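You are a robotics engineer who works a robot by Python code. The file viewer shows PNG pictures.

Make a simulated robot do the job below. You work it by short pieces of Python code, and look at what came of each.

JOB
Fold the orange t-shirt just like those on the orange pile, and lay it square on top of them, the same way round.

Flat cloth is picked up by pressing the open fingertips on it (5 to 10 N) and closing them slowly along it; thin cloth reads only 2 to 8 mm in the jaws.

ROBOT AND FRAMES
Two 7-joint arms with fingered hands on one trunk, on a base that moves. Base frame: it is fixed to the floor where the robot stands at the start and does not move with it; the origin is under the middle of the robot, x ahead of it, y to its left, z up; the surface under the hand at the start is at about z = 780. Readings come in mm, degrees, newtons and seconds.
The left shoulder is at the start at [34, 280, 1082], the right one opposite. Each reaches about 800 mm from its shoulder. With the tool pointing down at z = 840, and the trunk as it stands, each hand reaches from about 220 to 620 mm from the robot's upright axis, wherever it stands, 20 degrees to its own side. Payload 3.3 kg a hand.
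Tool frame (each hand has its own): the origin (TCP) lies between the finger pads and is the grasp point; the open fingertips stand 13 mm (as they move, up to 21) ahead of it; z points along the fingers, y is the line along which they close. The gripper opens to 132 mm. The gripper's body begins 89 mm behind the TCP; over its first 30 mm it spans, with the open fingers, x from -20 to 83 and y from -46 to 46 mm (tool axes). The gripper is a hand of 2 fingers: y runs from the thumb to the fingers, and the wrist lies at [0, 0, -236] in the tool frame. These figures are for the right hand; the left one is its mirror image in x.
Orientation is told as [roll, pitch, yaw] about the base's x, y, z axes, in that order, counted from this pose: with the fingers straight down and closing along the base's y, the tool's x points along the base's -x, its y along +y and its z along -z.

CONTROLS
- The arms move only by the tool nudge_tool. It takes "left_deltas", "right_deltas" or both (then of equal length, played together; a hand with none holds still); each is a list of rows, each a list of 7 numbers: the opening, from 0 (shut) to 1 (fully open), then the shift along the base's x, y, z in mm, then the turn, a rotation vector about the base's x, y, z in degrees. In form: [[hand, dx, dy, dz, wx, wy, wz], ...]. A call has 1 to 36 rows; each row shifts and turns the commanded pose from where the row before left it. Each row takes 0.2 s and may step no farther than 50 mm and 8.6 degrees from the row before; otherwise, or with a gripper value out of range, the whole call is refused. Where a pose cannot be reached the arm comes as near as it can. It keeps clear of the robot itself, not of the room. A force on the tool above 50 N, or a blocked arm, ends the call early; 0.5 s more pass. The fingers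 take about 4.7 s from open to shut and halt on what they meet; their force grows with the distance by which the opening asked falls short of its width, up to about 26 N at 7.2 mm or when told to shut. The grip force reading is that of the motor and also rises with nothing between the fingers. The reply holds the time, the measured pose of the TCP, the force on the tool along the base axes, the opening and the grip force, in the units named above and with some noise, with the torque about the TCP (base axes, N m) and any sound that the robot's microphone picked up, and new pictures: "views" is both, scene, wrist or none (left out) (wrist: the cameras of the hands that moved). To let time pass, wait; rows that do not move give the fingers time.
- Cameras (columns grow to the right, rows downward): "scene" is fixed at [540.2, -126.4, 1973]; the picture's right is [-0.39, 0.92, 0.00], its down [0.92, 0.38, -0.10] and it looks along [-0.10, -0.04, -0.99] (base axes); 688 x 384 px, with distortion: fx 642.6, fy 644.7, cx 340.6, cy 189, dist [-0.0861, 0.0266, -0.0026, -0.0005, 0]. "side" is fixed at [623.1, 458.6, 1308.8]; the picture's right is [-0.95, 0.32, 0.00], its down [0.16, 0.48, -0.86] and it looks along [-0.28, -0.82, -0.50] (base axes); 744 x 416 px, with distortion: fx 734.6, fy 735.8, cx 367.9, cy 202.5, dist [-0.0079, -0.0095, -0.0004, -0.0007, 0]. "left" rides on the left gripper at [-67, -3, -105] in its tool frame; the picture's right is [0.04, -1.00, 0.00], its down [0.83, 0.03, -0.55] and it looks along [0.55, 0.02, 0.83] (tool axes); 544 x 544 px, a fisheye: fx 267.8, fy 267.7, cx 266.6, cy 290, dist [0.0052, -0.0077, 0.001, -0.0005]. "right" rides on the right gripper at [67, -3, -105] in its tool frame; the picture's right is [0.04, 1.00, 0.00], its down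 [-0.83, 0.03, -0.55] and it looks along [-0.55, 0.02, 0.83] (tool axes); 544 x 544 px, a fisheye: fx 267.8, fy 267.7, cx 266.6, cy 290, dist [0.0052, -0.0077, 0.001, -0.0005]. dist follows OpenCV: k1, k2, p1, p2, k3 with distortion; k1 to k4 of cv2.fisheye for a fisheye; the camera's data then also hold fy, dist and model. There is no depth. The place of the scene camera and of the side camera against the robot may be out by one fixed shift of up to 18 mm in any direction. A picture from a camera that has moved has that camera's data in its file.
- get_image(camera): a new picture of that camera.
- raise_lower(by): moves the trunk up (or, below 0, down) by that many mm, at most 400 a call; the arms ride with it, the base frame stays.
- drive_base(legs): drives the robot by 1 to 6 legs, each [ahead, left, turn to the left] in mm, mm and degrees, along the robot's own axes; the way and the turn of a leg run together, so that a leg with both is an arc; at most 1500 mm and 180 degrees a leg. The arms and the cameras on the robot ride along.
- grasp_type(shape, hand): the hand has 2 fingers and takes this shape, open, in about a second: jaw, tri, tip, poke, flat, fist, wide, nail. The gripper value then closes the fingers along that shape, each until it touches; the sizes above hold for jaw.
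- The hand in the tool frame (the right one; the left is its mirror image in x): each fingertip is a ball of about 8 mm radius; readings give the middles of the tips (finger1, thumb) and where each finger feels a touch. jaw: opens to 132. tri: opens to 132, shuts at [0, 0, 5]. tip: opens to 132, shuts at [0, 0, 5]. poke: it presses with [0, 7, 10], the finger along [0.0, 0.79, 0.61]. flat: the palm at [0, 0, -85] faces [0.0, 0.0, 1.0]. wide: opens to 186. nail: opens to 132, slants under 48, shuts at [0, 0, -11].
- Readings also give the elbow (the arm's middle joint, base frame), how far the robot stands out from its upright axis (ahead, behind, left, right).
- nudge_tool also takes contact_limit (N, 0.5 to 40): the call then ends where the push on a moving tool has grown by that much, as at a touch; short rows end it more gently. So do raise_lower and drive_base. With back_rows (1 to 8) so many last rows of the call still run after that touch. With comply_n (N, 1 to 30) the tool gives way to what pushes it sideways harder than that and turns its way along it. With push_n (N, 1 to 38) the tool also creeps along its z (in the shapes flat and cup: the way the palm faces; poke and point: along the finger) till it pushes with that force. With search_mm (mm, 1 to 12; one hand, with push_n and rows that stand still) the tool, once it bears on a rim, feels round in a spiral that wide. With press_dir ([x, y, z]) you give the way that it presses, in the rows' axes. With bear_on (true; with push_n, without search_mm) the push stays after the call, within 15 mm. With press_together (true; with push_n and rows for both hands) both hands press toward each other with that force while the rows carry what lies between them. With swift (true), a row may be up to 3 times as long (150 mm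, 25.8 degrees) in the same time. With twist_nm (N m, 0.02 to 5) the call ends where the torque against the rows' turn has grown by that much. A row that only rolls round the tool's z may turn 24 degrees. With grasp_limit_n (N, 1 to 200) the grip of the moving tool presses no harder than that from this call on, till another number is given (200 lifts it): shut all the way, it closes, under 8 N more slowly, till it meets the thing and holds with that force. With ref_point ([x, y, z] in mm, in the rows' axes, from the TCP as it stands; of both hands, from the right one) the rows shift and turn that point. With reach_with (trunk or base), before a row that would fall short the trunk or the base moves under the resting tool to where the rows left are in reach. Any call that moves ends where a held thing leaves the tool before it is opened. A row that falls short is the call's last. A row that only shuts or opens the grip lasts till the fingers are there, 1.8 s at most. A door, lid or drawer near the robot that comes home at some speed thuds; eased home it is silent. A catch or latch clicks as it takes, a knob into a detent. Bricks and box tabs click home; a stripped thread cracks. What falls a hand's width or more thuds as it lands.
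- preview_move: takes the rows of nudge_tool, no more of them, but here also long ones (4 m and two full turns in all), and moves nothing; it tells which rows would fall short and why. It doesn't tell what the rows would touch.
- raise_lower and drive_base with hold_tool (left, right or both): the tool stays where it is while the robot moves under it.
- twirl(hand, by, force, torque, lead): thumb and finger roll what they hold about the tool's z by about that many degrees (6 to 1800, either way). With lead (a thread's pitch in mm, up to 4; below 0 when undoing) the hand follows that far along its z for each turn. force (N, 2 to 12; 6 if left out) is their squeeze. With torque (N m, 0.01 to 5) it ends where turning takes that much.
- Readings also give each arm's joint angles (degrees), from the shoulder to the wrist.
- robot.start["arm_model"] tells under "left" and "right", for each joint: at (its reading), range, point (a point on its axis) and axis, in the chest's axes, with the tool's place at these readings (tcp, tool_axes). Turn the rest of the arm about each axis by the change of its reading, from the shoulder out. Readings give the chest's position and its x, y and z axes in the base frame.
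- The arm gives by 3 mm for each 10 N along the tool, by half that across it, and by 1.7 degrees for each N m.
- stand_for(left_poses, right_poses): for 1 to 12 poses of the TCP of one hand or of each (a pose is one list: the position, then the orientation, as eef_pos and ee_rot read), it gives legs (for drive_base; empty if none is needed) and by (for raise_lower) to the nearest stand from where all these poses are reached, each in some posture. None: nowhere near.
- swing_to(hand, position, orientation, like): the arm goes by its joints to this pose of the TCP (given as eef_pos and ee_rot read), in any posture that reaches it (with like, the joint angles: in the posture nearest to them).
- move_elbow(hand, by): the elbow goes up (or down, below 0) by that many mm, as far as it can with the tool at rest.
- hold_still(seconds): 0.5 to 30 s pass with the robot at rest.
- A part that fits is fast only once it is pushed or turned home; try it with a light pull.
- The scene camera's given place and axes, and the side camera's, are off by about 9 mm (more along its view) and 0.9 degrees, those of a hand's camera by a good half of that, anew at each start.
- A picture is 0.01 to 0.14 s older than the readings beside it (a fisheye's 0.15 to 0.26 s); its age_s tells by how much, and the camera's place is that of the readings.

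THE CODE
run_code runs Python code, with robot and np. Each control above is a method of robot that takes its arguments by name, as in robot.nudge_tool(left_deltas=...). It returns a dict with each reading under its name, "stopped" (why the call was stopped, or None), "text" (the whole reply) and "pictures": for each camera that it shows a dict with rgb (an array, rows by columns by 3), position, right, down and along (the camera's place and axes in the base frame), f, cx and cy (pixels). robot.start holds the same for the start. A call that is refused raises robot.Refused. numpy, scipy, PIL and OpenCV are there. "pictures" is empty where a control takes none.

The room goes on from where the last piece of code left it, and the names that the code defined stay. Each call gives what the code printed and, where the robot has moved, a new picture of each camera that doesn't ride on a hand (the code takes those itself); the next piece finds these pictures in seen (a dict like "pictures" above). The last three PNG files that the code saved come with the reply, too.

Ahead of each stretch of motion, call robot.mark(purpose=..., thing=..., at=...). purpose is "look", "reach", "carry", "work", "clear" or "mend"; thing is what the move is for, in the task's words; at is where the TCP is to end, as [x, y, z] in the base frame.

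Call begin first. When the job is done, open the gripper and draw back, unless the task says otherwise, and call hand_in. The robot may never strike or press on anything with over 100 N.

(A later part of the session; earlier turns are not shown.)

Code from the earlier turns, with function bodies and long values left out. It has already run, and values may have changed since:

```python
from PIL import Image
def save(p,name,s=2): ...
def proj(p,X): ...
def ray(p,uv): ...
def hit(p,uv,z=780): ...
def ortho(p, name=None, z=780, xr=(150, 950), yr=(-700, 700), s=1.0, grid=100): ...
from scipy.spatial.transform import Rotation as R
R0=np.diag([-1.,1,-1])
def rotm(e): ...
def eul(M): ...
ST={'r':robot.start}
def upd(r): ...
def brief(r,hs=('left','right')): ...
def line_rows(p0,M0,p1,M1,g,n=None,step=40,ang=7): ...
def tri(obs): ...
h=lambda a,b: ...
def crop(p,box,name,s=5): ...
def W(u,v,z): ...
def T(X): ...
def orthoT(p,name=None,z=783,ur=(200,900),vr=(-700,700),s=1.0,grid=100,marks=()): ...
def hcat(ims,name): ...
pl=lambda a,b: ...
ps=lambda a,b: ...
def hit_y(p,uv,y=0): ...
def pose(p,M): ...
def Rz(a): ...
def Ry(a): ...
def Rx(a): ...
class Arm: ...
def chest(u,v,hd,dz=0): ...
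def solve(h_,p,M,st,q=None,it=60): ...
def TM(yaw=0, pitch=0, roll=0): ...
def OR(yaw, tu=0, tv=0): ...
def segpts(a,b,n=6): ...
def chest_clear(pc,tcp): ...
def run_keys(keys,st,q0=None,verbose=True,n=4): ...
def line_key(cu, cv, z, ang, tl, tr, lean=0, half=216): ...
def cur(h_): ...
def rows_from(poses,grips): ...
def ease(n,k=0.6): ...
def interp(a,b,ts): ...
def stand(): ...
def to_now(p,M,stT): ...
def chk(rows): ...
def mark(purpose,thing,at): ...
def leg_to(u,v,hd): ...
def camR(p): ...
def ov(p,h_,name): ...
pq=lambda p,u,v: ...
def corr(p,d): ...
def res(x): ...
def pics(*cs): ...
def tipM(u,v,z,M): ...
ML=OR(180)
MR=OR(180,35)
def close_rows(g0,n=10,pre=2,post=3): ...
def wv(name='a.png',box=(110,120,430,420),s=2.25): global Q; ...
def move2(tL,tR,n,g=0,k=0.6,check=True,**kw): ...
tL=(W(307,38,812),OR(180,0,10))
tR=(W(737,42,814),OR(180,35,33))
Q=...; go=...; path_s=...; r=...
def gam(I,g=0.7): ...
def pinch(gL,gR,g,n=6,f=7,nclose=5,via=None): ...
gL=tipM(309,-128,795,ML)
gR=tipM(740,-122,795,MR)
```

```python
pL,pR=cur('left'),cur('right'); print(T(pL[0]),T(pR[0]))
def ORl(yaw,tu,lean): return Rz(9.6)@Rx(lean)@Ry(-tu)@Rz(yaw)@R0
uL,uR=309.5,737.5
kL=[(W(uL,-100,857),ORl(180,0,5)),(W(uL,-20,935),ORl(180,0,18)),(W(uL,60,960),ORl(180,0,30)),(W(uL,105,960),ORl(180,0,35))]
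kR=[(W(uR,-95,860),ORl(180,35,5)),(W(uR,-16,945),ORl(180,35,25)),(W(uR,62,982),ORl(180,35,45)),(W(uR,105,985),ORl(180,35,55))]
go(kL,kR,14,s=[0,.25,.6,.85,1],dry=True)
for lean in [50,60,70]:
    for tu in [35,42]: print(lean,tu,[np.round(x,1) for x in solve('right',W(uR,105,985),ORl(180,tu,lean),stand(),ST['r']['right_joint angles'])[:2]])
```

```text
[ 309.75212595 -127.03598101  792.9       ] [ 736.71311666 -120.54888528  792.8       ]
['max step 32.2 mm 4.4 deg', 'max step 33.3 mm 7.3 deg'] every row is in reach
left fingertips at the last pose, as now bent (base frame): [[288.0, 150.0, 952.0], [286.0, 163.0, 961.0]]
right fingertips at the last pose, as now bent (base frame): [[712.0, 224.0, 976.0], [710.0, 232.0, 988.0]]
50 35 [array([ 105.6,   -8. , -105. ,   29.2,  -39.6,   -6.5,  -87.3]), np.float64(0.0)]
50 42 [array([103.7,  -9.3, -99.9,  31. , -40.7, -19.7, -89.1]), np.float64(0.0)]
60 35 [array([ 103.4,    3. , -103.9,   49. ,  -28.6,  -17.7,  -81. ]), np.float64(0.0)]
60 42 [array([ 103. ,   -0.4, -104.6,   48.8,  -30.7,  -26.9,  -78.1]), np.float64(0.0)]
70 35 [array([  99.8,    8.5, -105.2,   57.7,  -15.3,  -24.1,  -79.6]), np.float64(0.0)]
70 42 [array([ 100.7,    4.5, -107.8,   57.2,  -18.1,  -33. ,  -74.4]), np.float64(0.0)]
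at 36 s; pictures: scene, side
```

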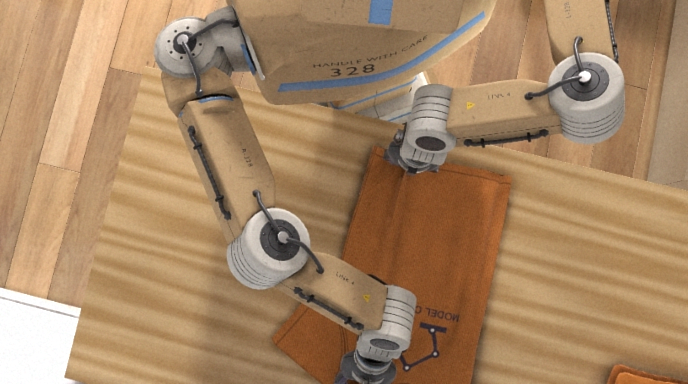

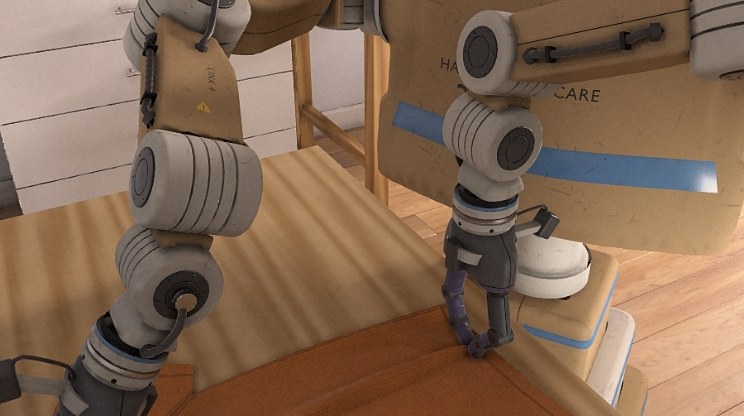

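```python
kL=[(W(uL,-80,850),ORl(180,0,8))]; kR=[(W(uR,-75,853),ORl(180,35,12))]
mark('work','orange t-shirt',W(uL,100,958))
r=go(kL,kR,5,k=0.4)
wv(box=(0,0,544,544),s=1.4)
```

```text
t 37.1 stopped None
left [318.3 -28.1 848.4] [  -8.    -0.3 -170. ] F [0.0, -0.1, -0.1] w 8.7 gf 26.3 q [ 125.  -12. -102.  109.  -71.   23.   86.]
right [740.2  48.4 849.6] [ -14.1   34.1 -178.5] F [0.0, 0.1, -0.6] w 4.8 gf 11.4 q [ 108.    5. -116.   59.  -64.  -11.  -87.]
at 38 s; pictures: scene, side, a.png
```

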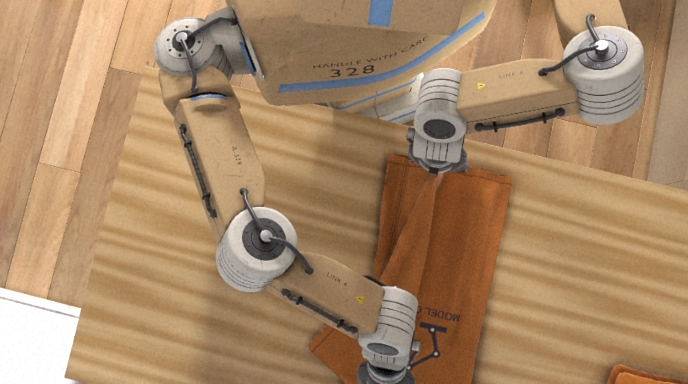

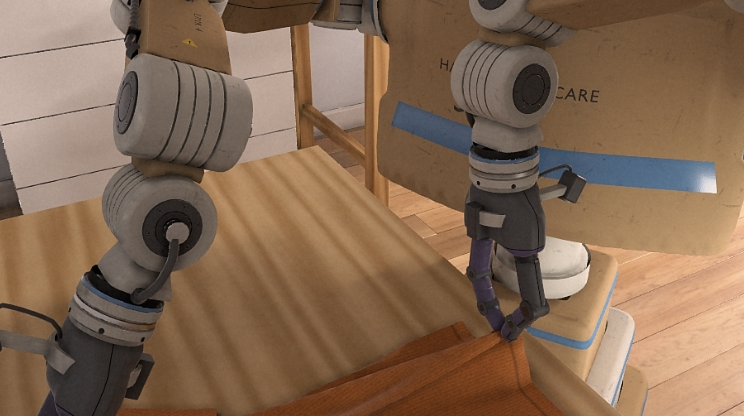

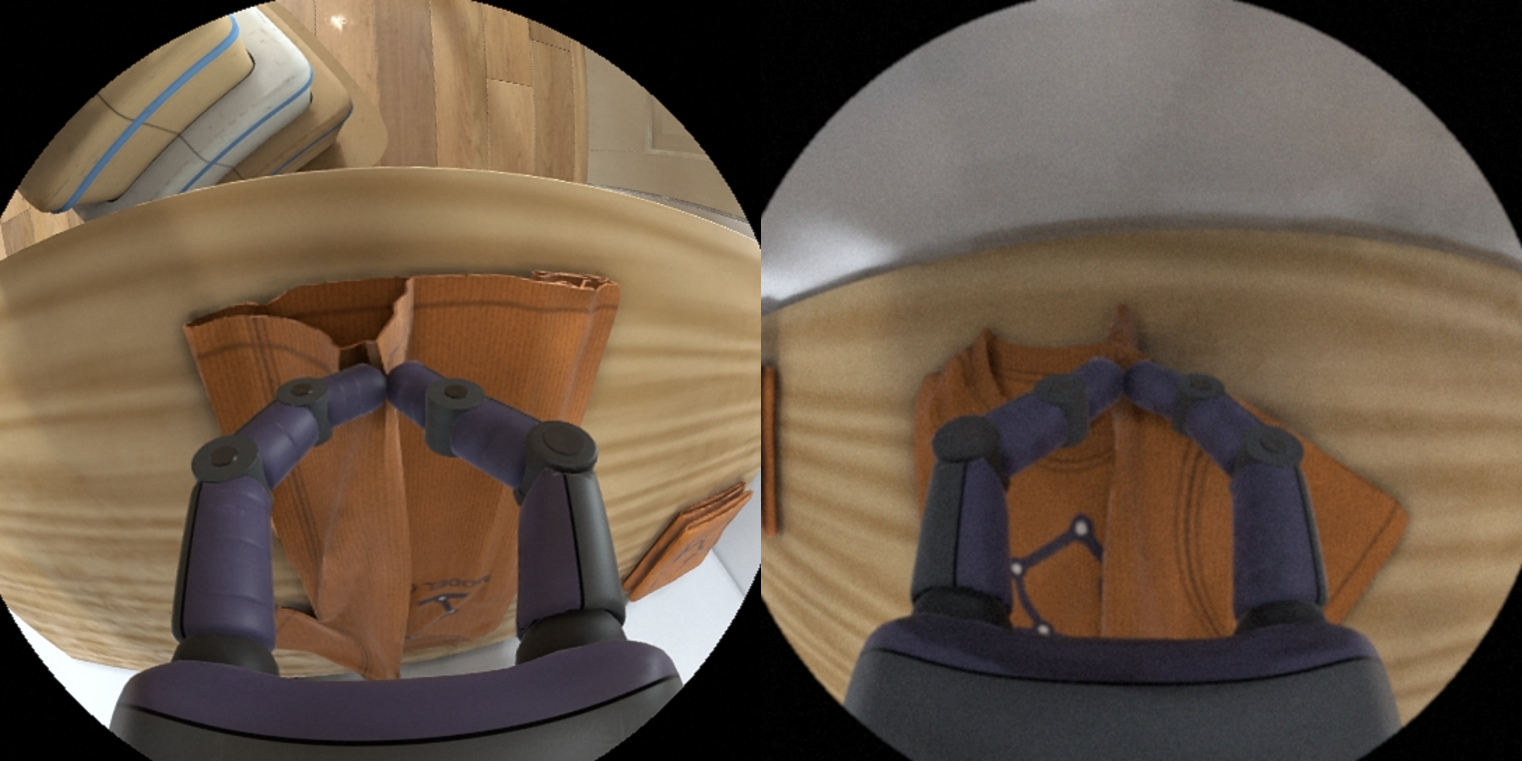

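```python
mark('mend','orange t-shirt',W(uL,-131,800))
r=go([(W(uL,-118,822),ORl(180,0,2)),(W(uL,-131,799),ORl(180,0,0))],[(W(uR,-112,824),ORl(180,35,3)),(W(uR,-123,801),ORl(180,35,0))],6,s=[0,.6,1])
r=upd(robot.nudge_tool(left_deltas=[[0.38,0,0,0,0,0,0]])); brief(r,['left'])
wv(box=(0,100,544,444),s=1.4)
```

```text
t 39.2 stopped None
left [326.9 -77.8 798.3] [   0.2    0.3 -170.4] F [0.3, 0.0, 0.3] w 8.7 gf 25.9 q [ 116.  -15. -104.  108.  -65.   14.   89.]
right [747.3   0.9 800.6] [ 1.000e-01  3.480e+01 -1.702e+02] F [-0.1, 0.4, 0.3] w 4.6 gf 11.9 q [ 104.    3. -121.   58.  -69.  -11.  -89.]
t 40.5 stopped None
left [326.9 -77.9 798.4] [   0.2    0.3 -170.4] F [0.2, -0.1, 0.2] w 47.4 gf 4.0 q [ 116.  -15. -104.  108.  -65.   14.   89.]
at 41 s; pictures: scene, side, a.png
```

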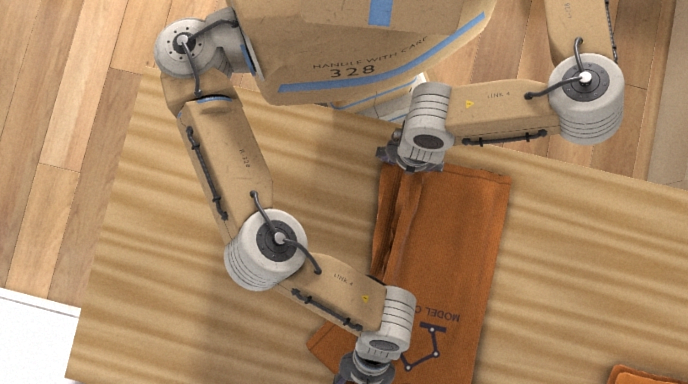

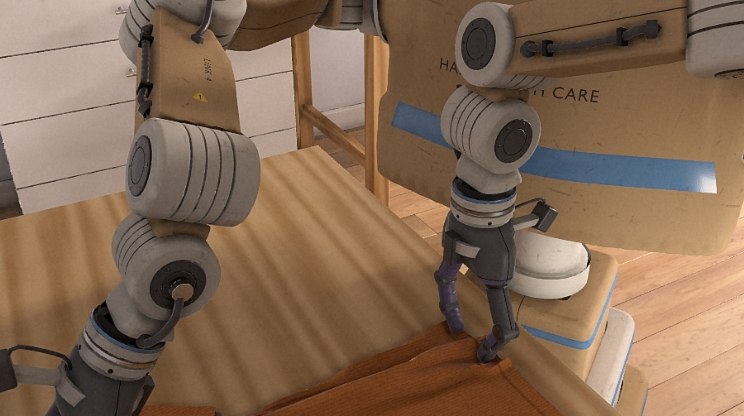

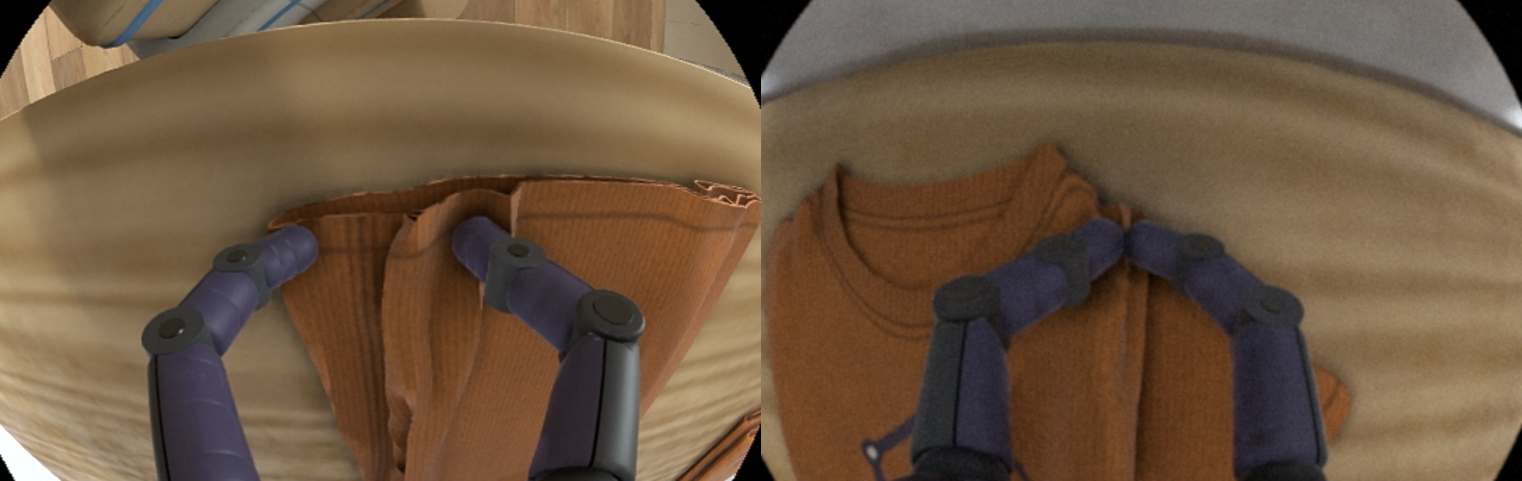

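```python
Q=pics('left','right','scene')
orthoT(Q['scene'],'b.png',ur=(230,830),vr=(-340,160),s=1.7,grid=50,z=785)
gam(orthoT(Q['left'],ur=(260,520),vr=(-240,100),s=4,grid=20,z=786)).save('a.png')
gam(orthoT(Q['right'],ur=(500,800),vr=(-320,100),s=3,grid=20,z=786)).save('c.png')
```

```text
at 41 s; pictures: b.png, a.png, c.png
```

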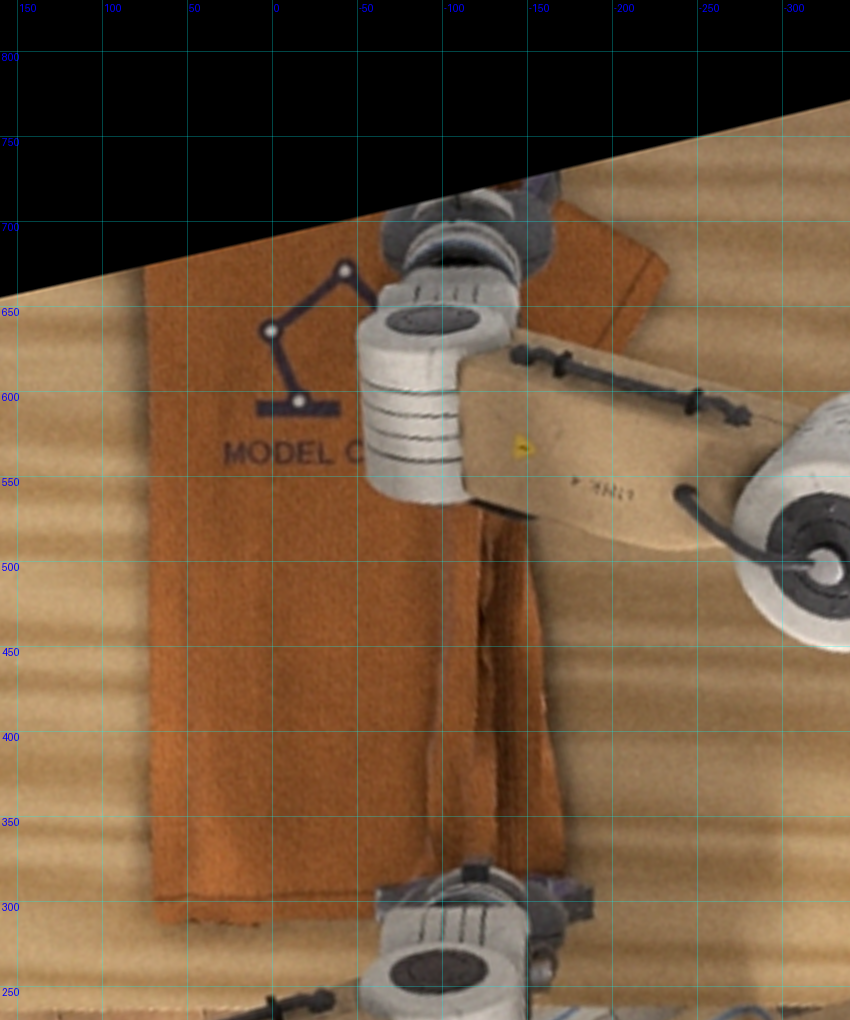

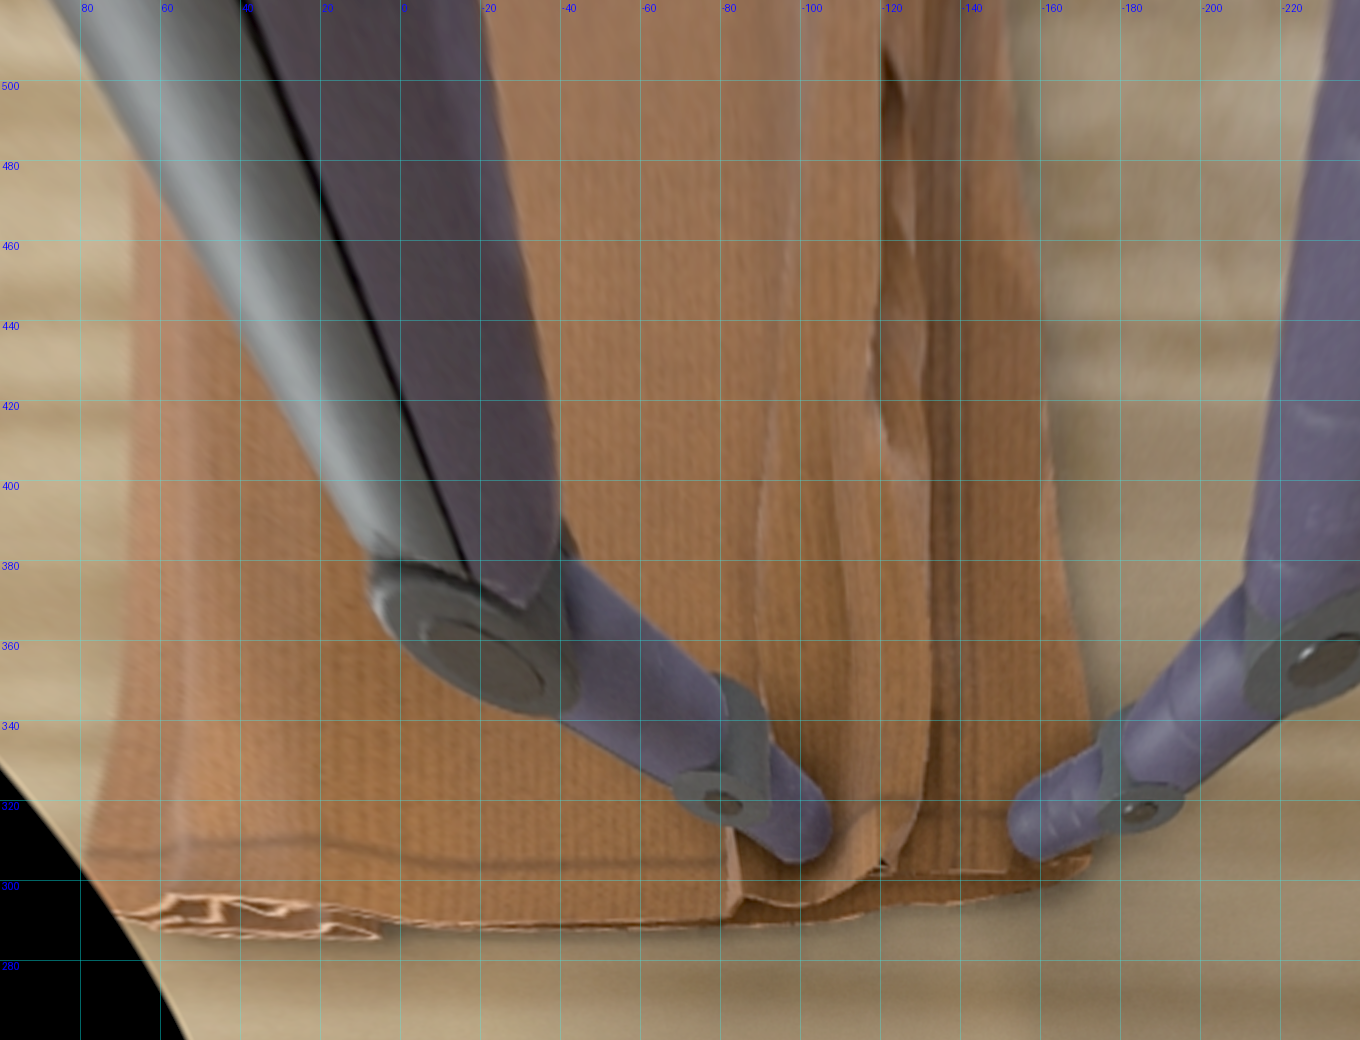

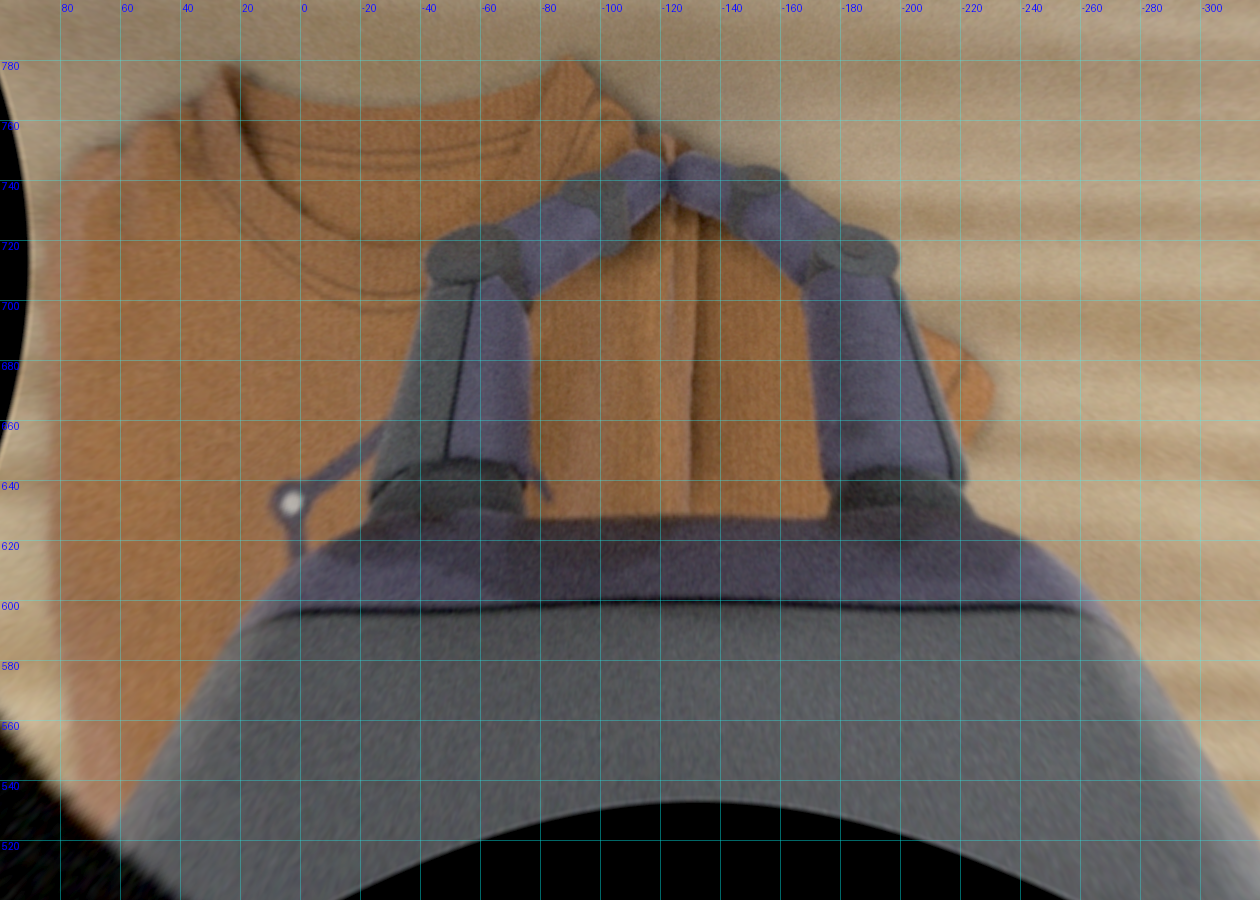

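```python
M90=OR(90)
g_=tipM(338,-144,797,M90)
mark('mend','orange t-shirt',g_[0])
r=go([(W(312,-131,828),OR(172)),(W(336,-143,826),OR(100)),g_],None,15,g=([0.38]*2+[0.15]*13,0),s=[0,.2,.8,1],k=0.3)
wv(box=(120,120,420,420),s=2.4)
```

```text
['max step 10.7 mm 9.4 deg'] left hand would fall short: row 9, 10, 11, 12, 13, 14, 15 (row 9: the arm would meet the robot's body; short by 2.0 mm and 4.0 degrees; the last pose is in reach with the trunk moved by -150.0 mm; with reach_with the robot looks for a place from which the rows are in reach)
left fingertips at the last pose, as now bent (base frame): [[335.0, -89.0, 798.0], [384.0, -81.0, 798.0]]
at 41 s; pictures: scene, side, a.png
```

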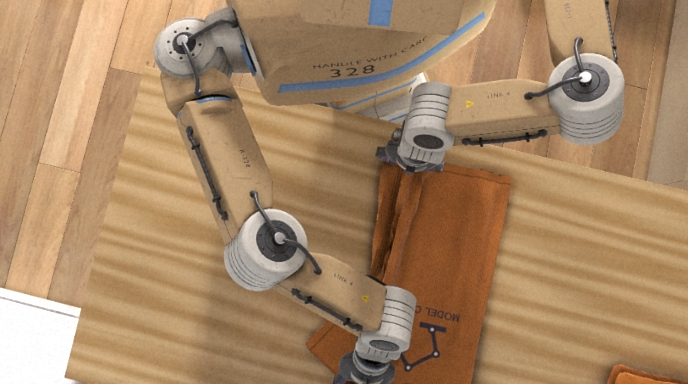

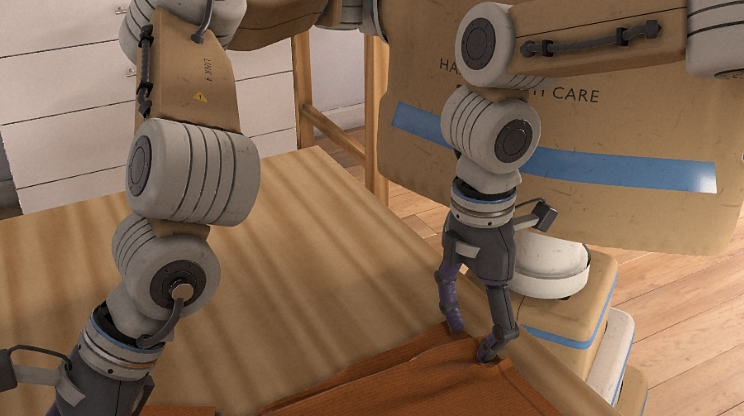

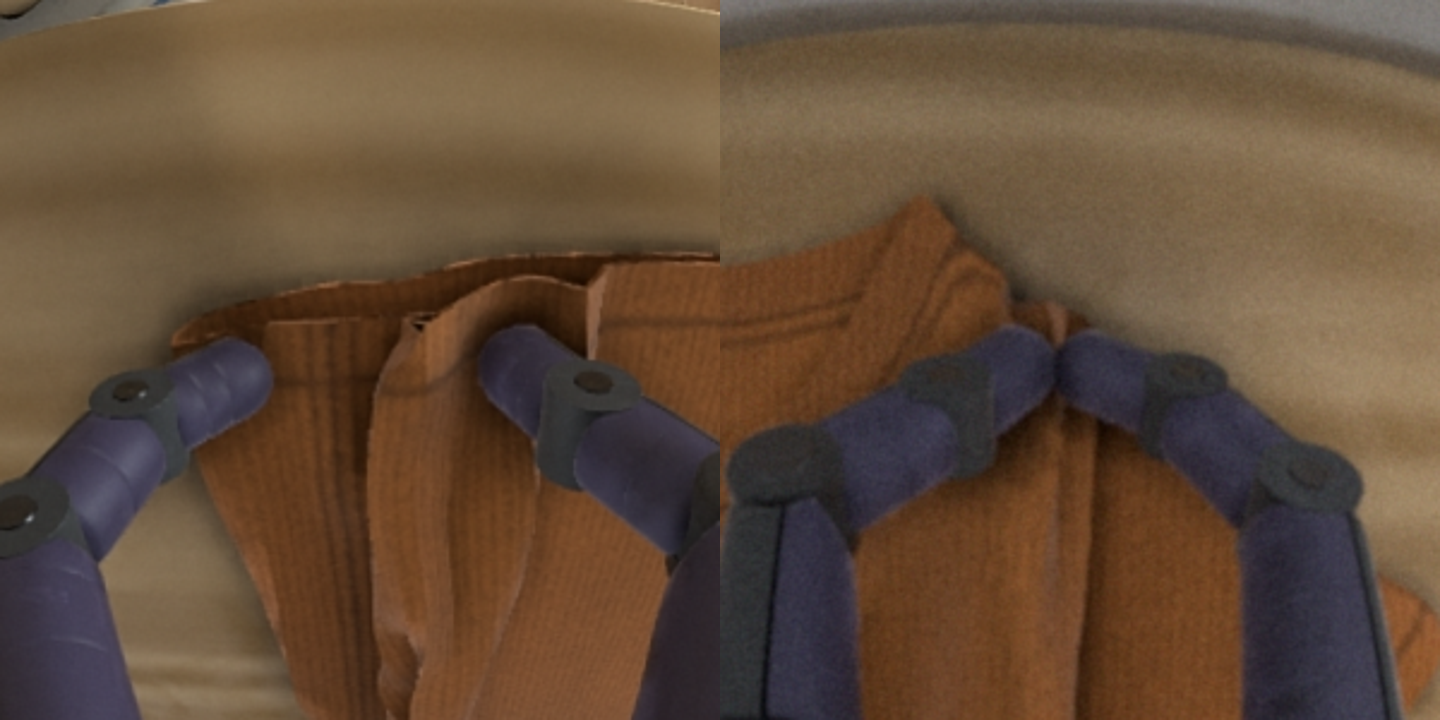

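```python
M90=OR(90,0,-22)
g_=tipM(338,-144,797,M90)
ks=[(W(312,-131,828),OR(172,0,-4)),(W(336,-141,826),OR(100,0,-21)),g_]
pull=[(W(341,-175,820),OR(90,0,-30)),(W(343,-210,805),OR(90,0,-37))]
rows=rows_from(path_s([cur('left')]+ks+pull,[0,.15,.55,.7,.85,1],ease(24,0)),0.15)
pv=robot.preview_move(left_deltas=rows)['text']; print(pv)
if 'every row' in pv:
    r=go(ks,None,18,g=([0.38]*3+[0.15]*15,0),s=[0,.17,.83,1],k=0.25)
    wv(box=(120,120,420,420),s=2.4)
```

```text
every row is in reach
left fingertips at the last pose, as now bent (base frame): [[351.0, -156.0, 802.0], [401.0, -147.0, 802.0]]
t 44.8 stopped None
left [356.8 -83.4 801.1] [-0.2 21.8 99.2] F [0.5, 0.2, -0.1] w 18.5 gf 0.0 q [ 113.   -0. -112.  106.  -42.   18.  -13.]
right [747.3   1.2 801. ] [   0.    34.8 -170.2] F [-0.2, 0.5, 0.4] w 4.6 gf 11.9 q [ 104.    3. -121.   58.  -69.  -11.  -89.]
at 45 s; pictures: scene, side, a.png
```

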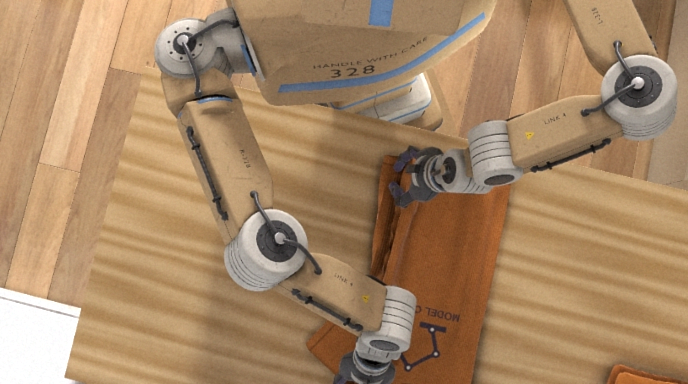

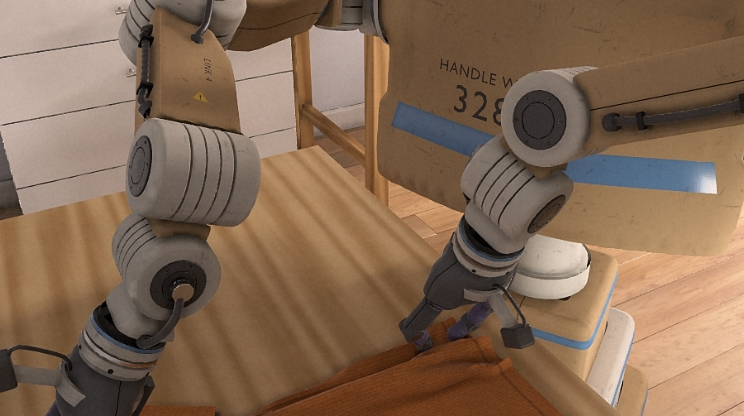

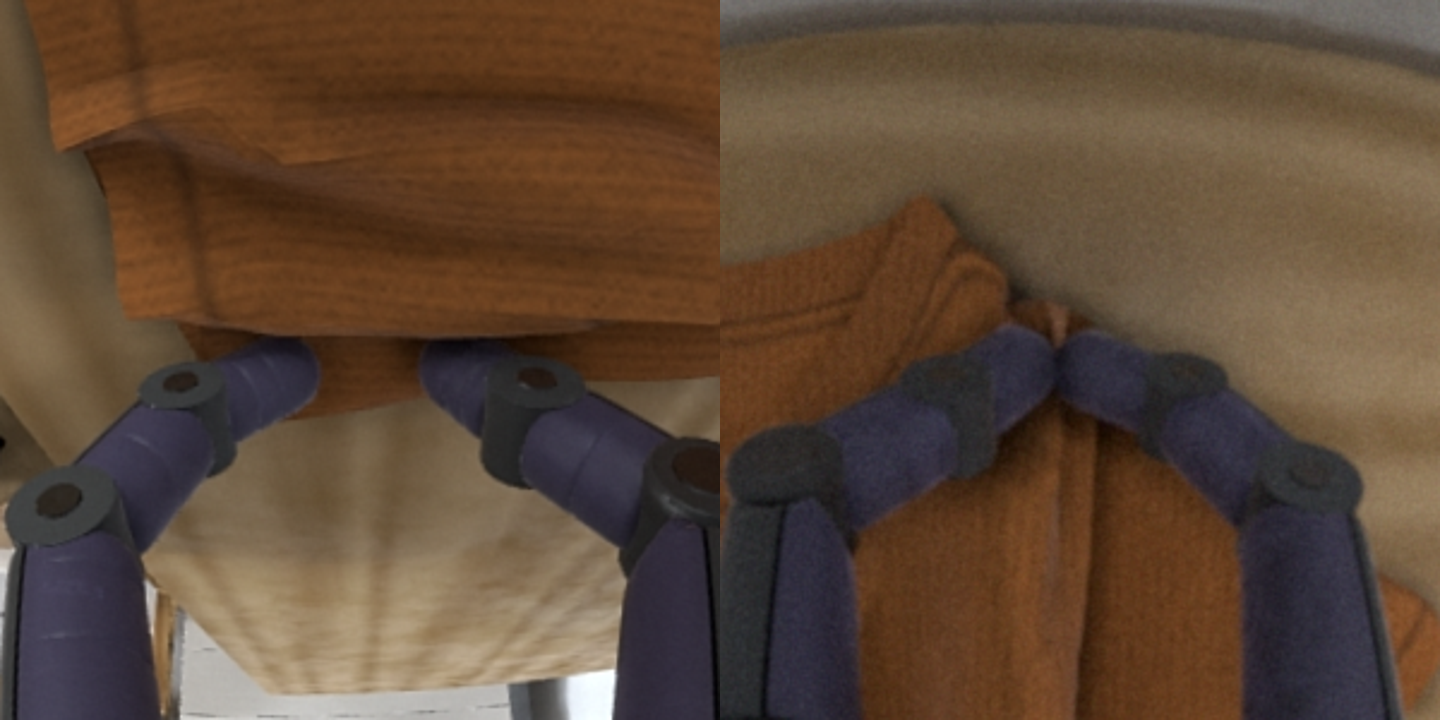

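```python
cr=close_rows(0.15,4,pre=6,post=3)
r=upd(robot.nudge_tool(left_deltas=cr,push_n=5,press_dir=[0,0,-1])); brief(r,['left'])
mark('mend','orange t-shirt',W(343,-208,805))
r=go([(W(339,-148,810),OR(90,0,-24)),(W(340,-168,822),OR(90,0,-29))],None,4,s=[0,.45,1],k=0.3)
wv(box=(60,100,480,420),s=1.8)
```

```text
t 48.4 stopped None
left [357.4 -83.3 793.3] [-0.4 21.8 99.3] F [1.3, 0.7, 3.0] w 7.8 gf 26.1 q [ 112.   -0. -112.  106.  -42.   17.  -13.]
t 49.6 stopped None
left [ 363.2 -108.6  820.3] [ 0.3 29.1 99.6] F [0.9, 0.6, -0.5] w 7.0 gf 11.5 q [ 110.    2. -108.  106.  -40.   20.  -13.]
right [747.3   1.2 801.1] [   0.    34.8 -170.2] F [-0.1, 0.3, 0.1] w 4.6 gf 11.1 q [ 104.    3. -121.   58.  -69.  -11.  -89.]
at 50 s; pictures: scene, side, a.png
```

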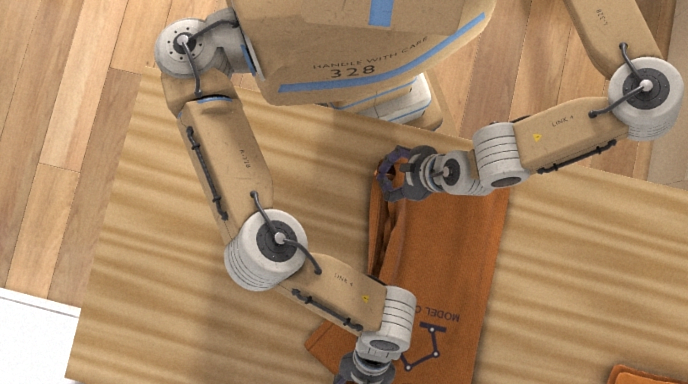

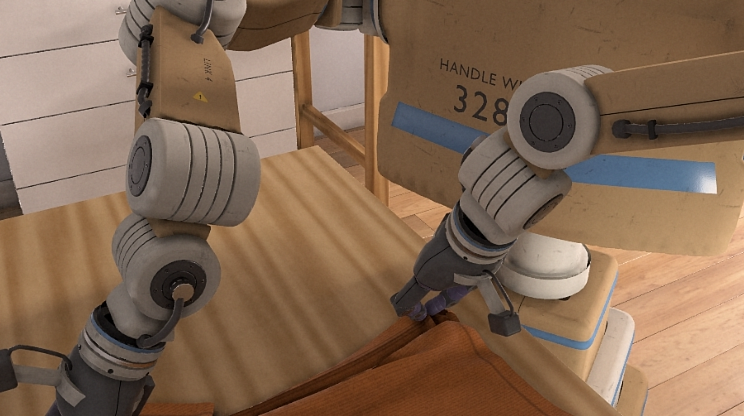

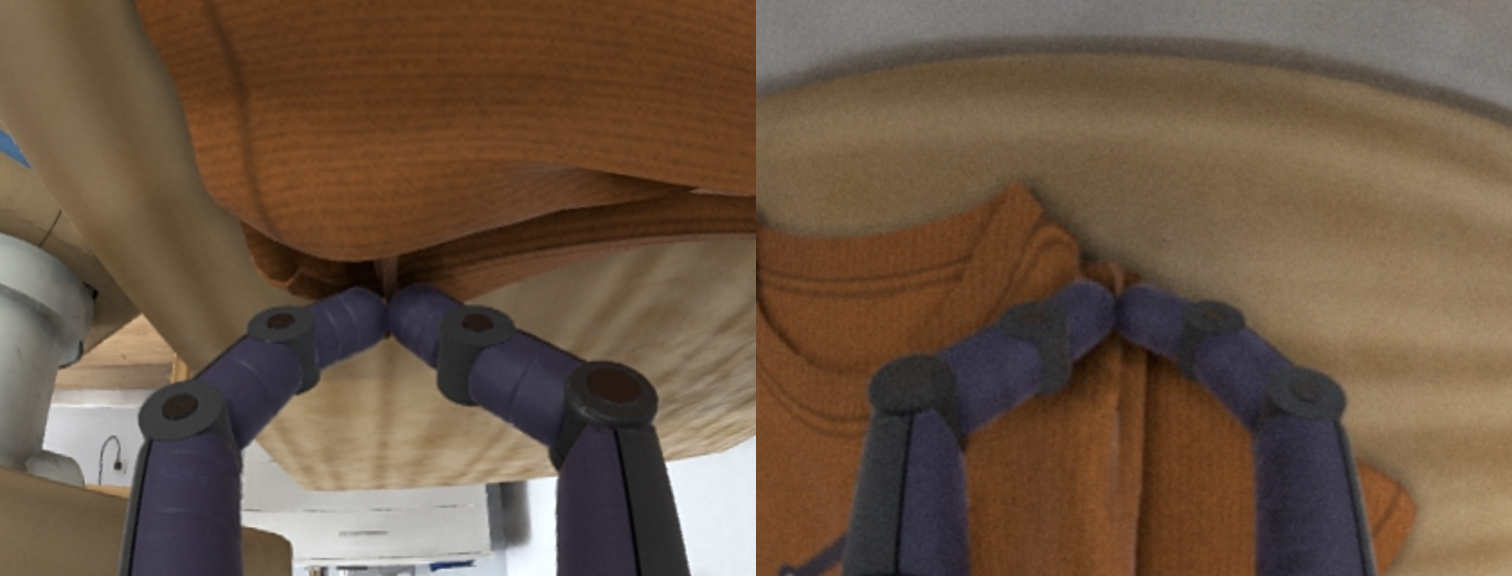

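```python
Qp=Q; Q=pics('scene','side','left')
gam(orthoT(Q['scene'],ur=(230,630),vr=(-260,120),s=2.5,grid=50,z=785)).save('b.png')
gam(Image.fromarray(Q['side']['rgb']).crop((220,260,580,416)).resize((1440,624),Image.BICUBIC)).save('a.png')
gam(Image.fromarray(Q['left']['rgb']).resize((1088,1088),Image.BICUBIC)).save('c.png')
```

```text
at 50 s; pictures: b.png, a.png, c.png
```

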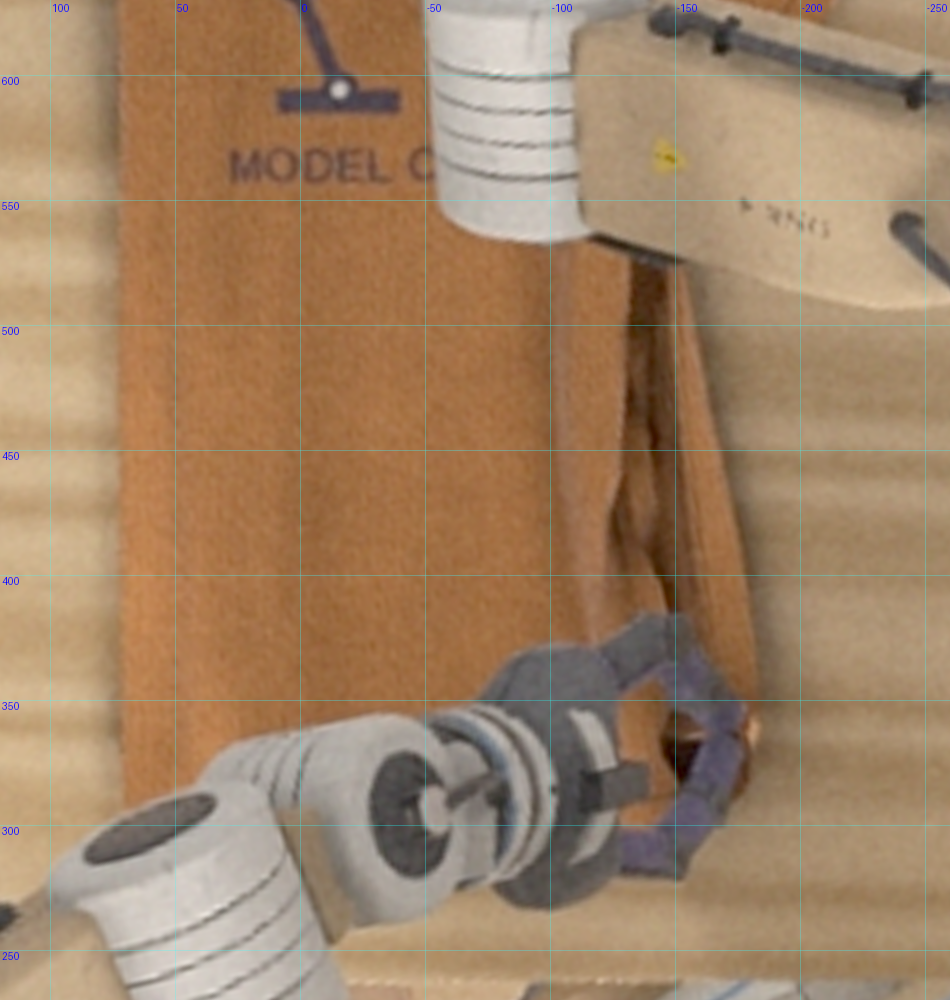

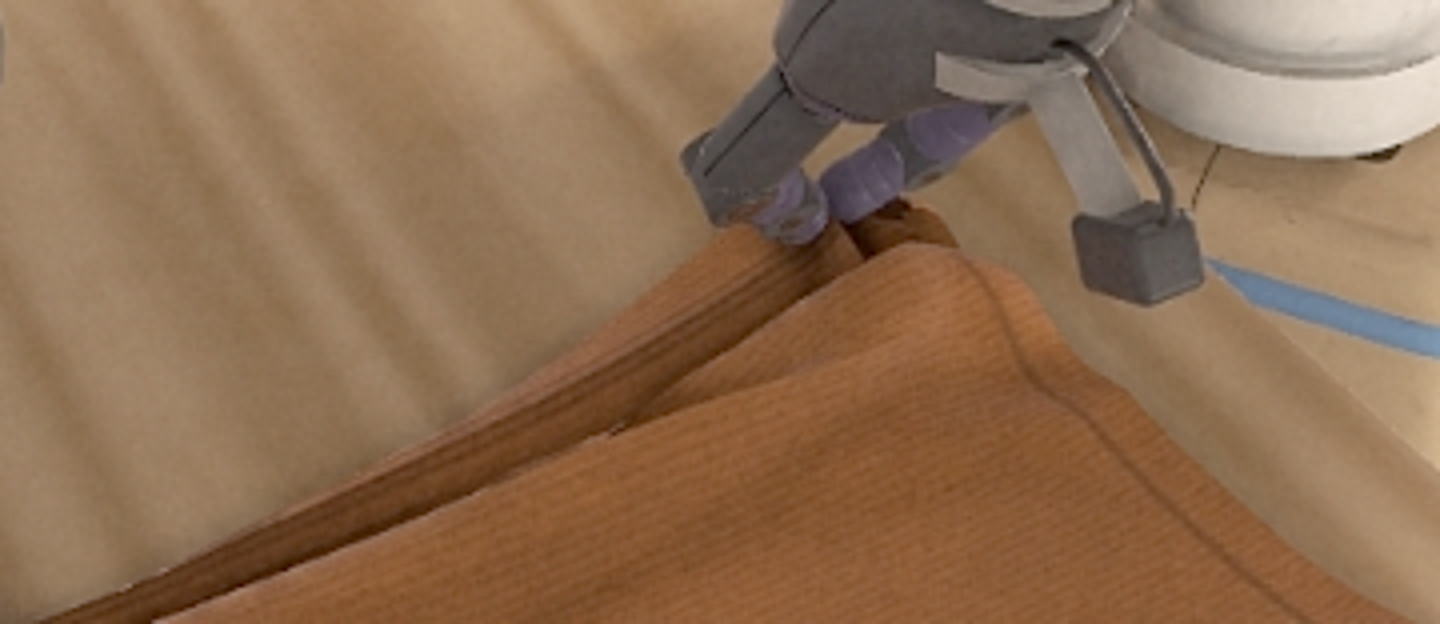

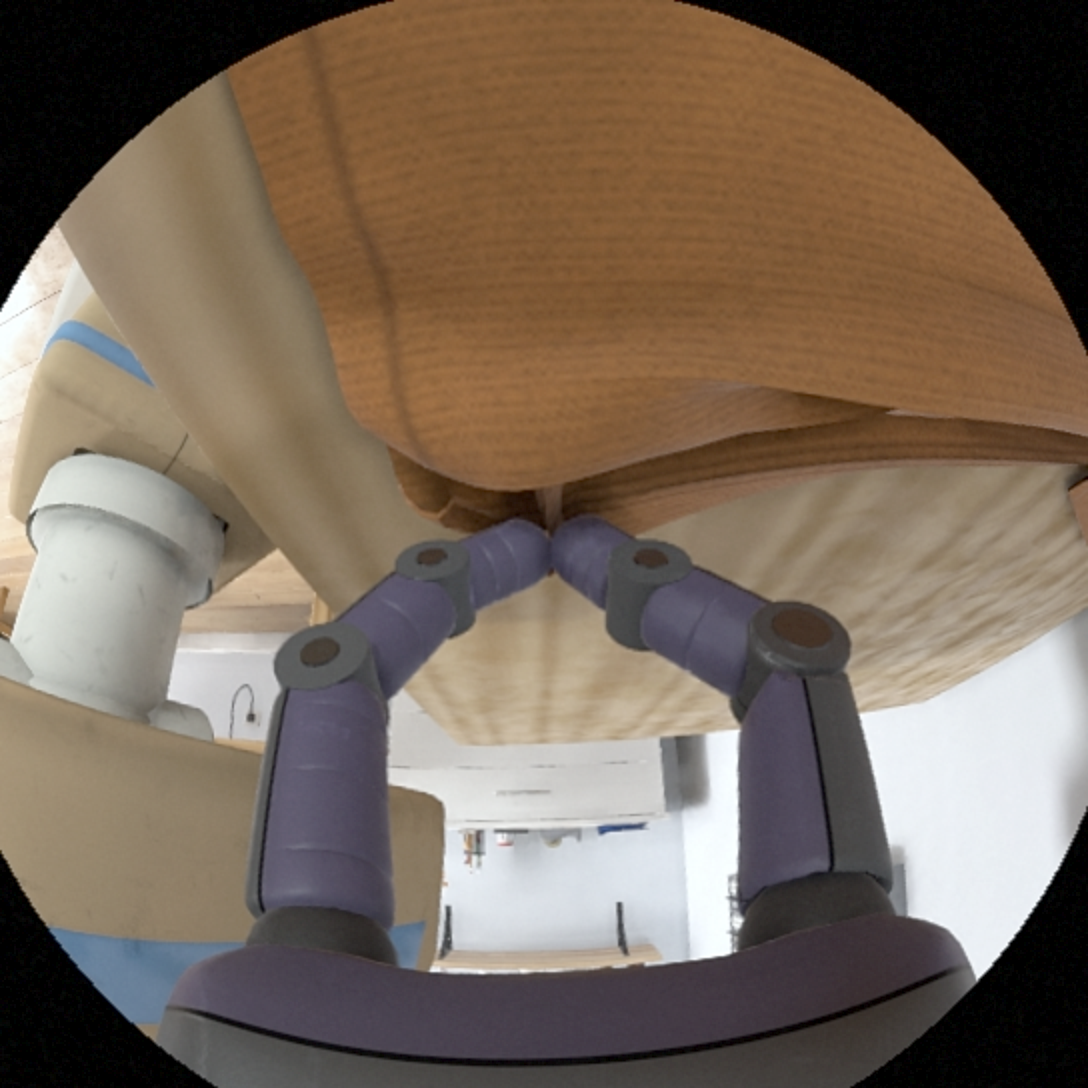

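```python
r=go([(W(340,-192,818),OR(90,0,-34)),(W(340,-209,804),OR(90,0,-37))],None,4,s=[0,.5,1],k=0.4)
Q=pics('scene','side','left')
gam(orthoT(Q['scene'],ur=(230,630),vr=(-260,120),s=2.5,grid=50,z=785)).save('b.png')
gam(Image.fromarray(Q['side']['rgb']).crop((220,260,580,416)).resize((1440,624),Image.BICUBIC)).save('a.png')
```

```text
t 50.9 stopped None
left [ 370.1 -149.9  803.4] [-0.4 36.8 99.6] F [1.0, 0.6, -0.4] w 6.8 gf 11.4 q [ 103.    1. -108.  105.  -34.   15.  -15.]
right [747.3   1.2 801. ] [   0.    34.8 -170.2] F [-0.2, 0.3, -0.1] w 4.6 gf 11.5 q [ 104.    3. -121.   58.  -69.  -11.  -89.]
at 51 s; pictures: scene, side, b.png, a.png
```

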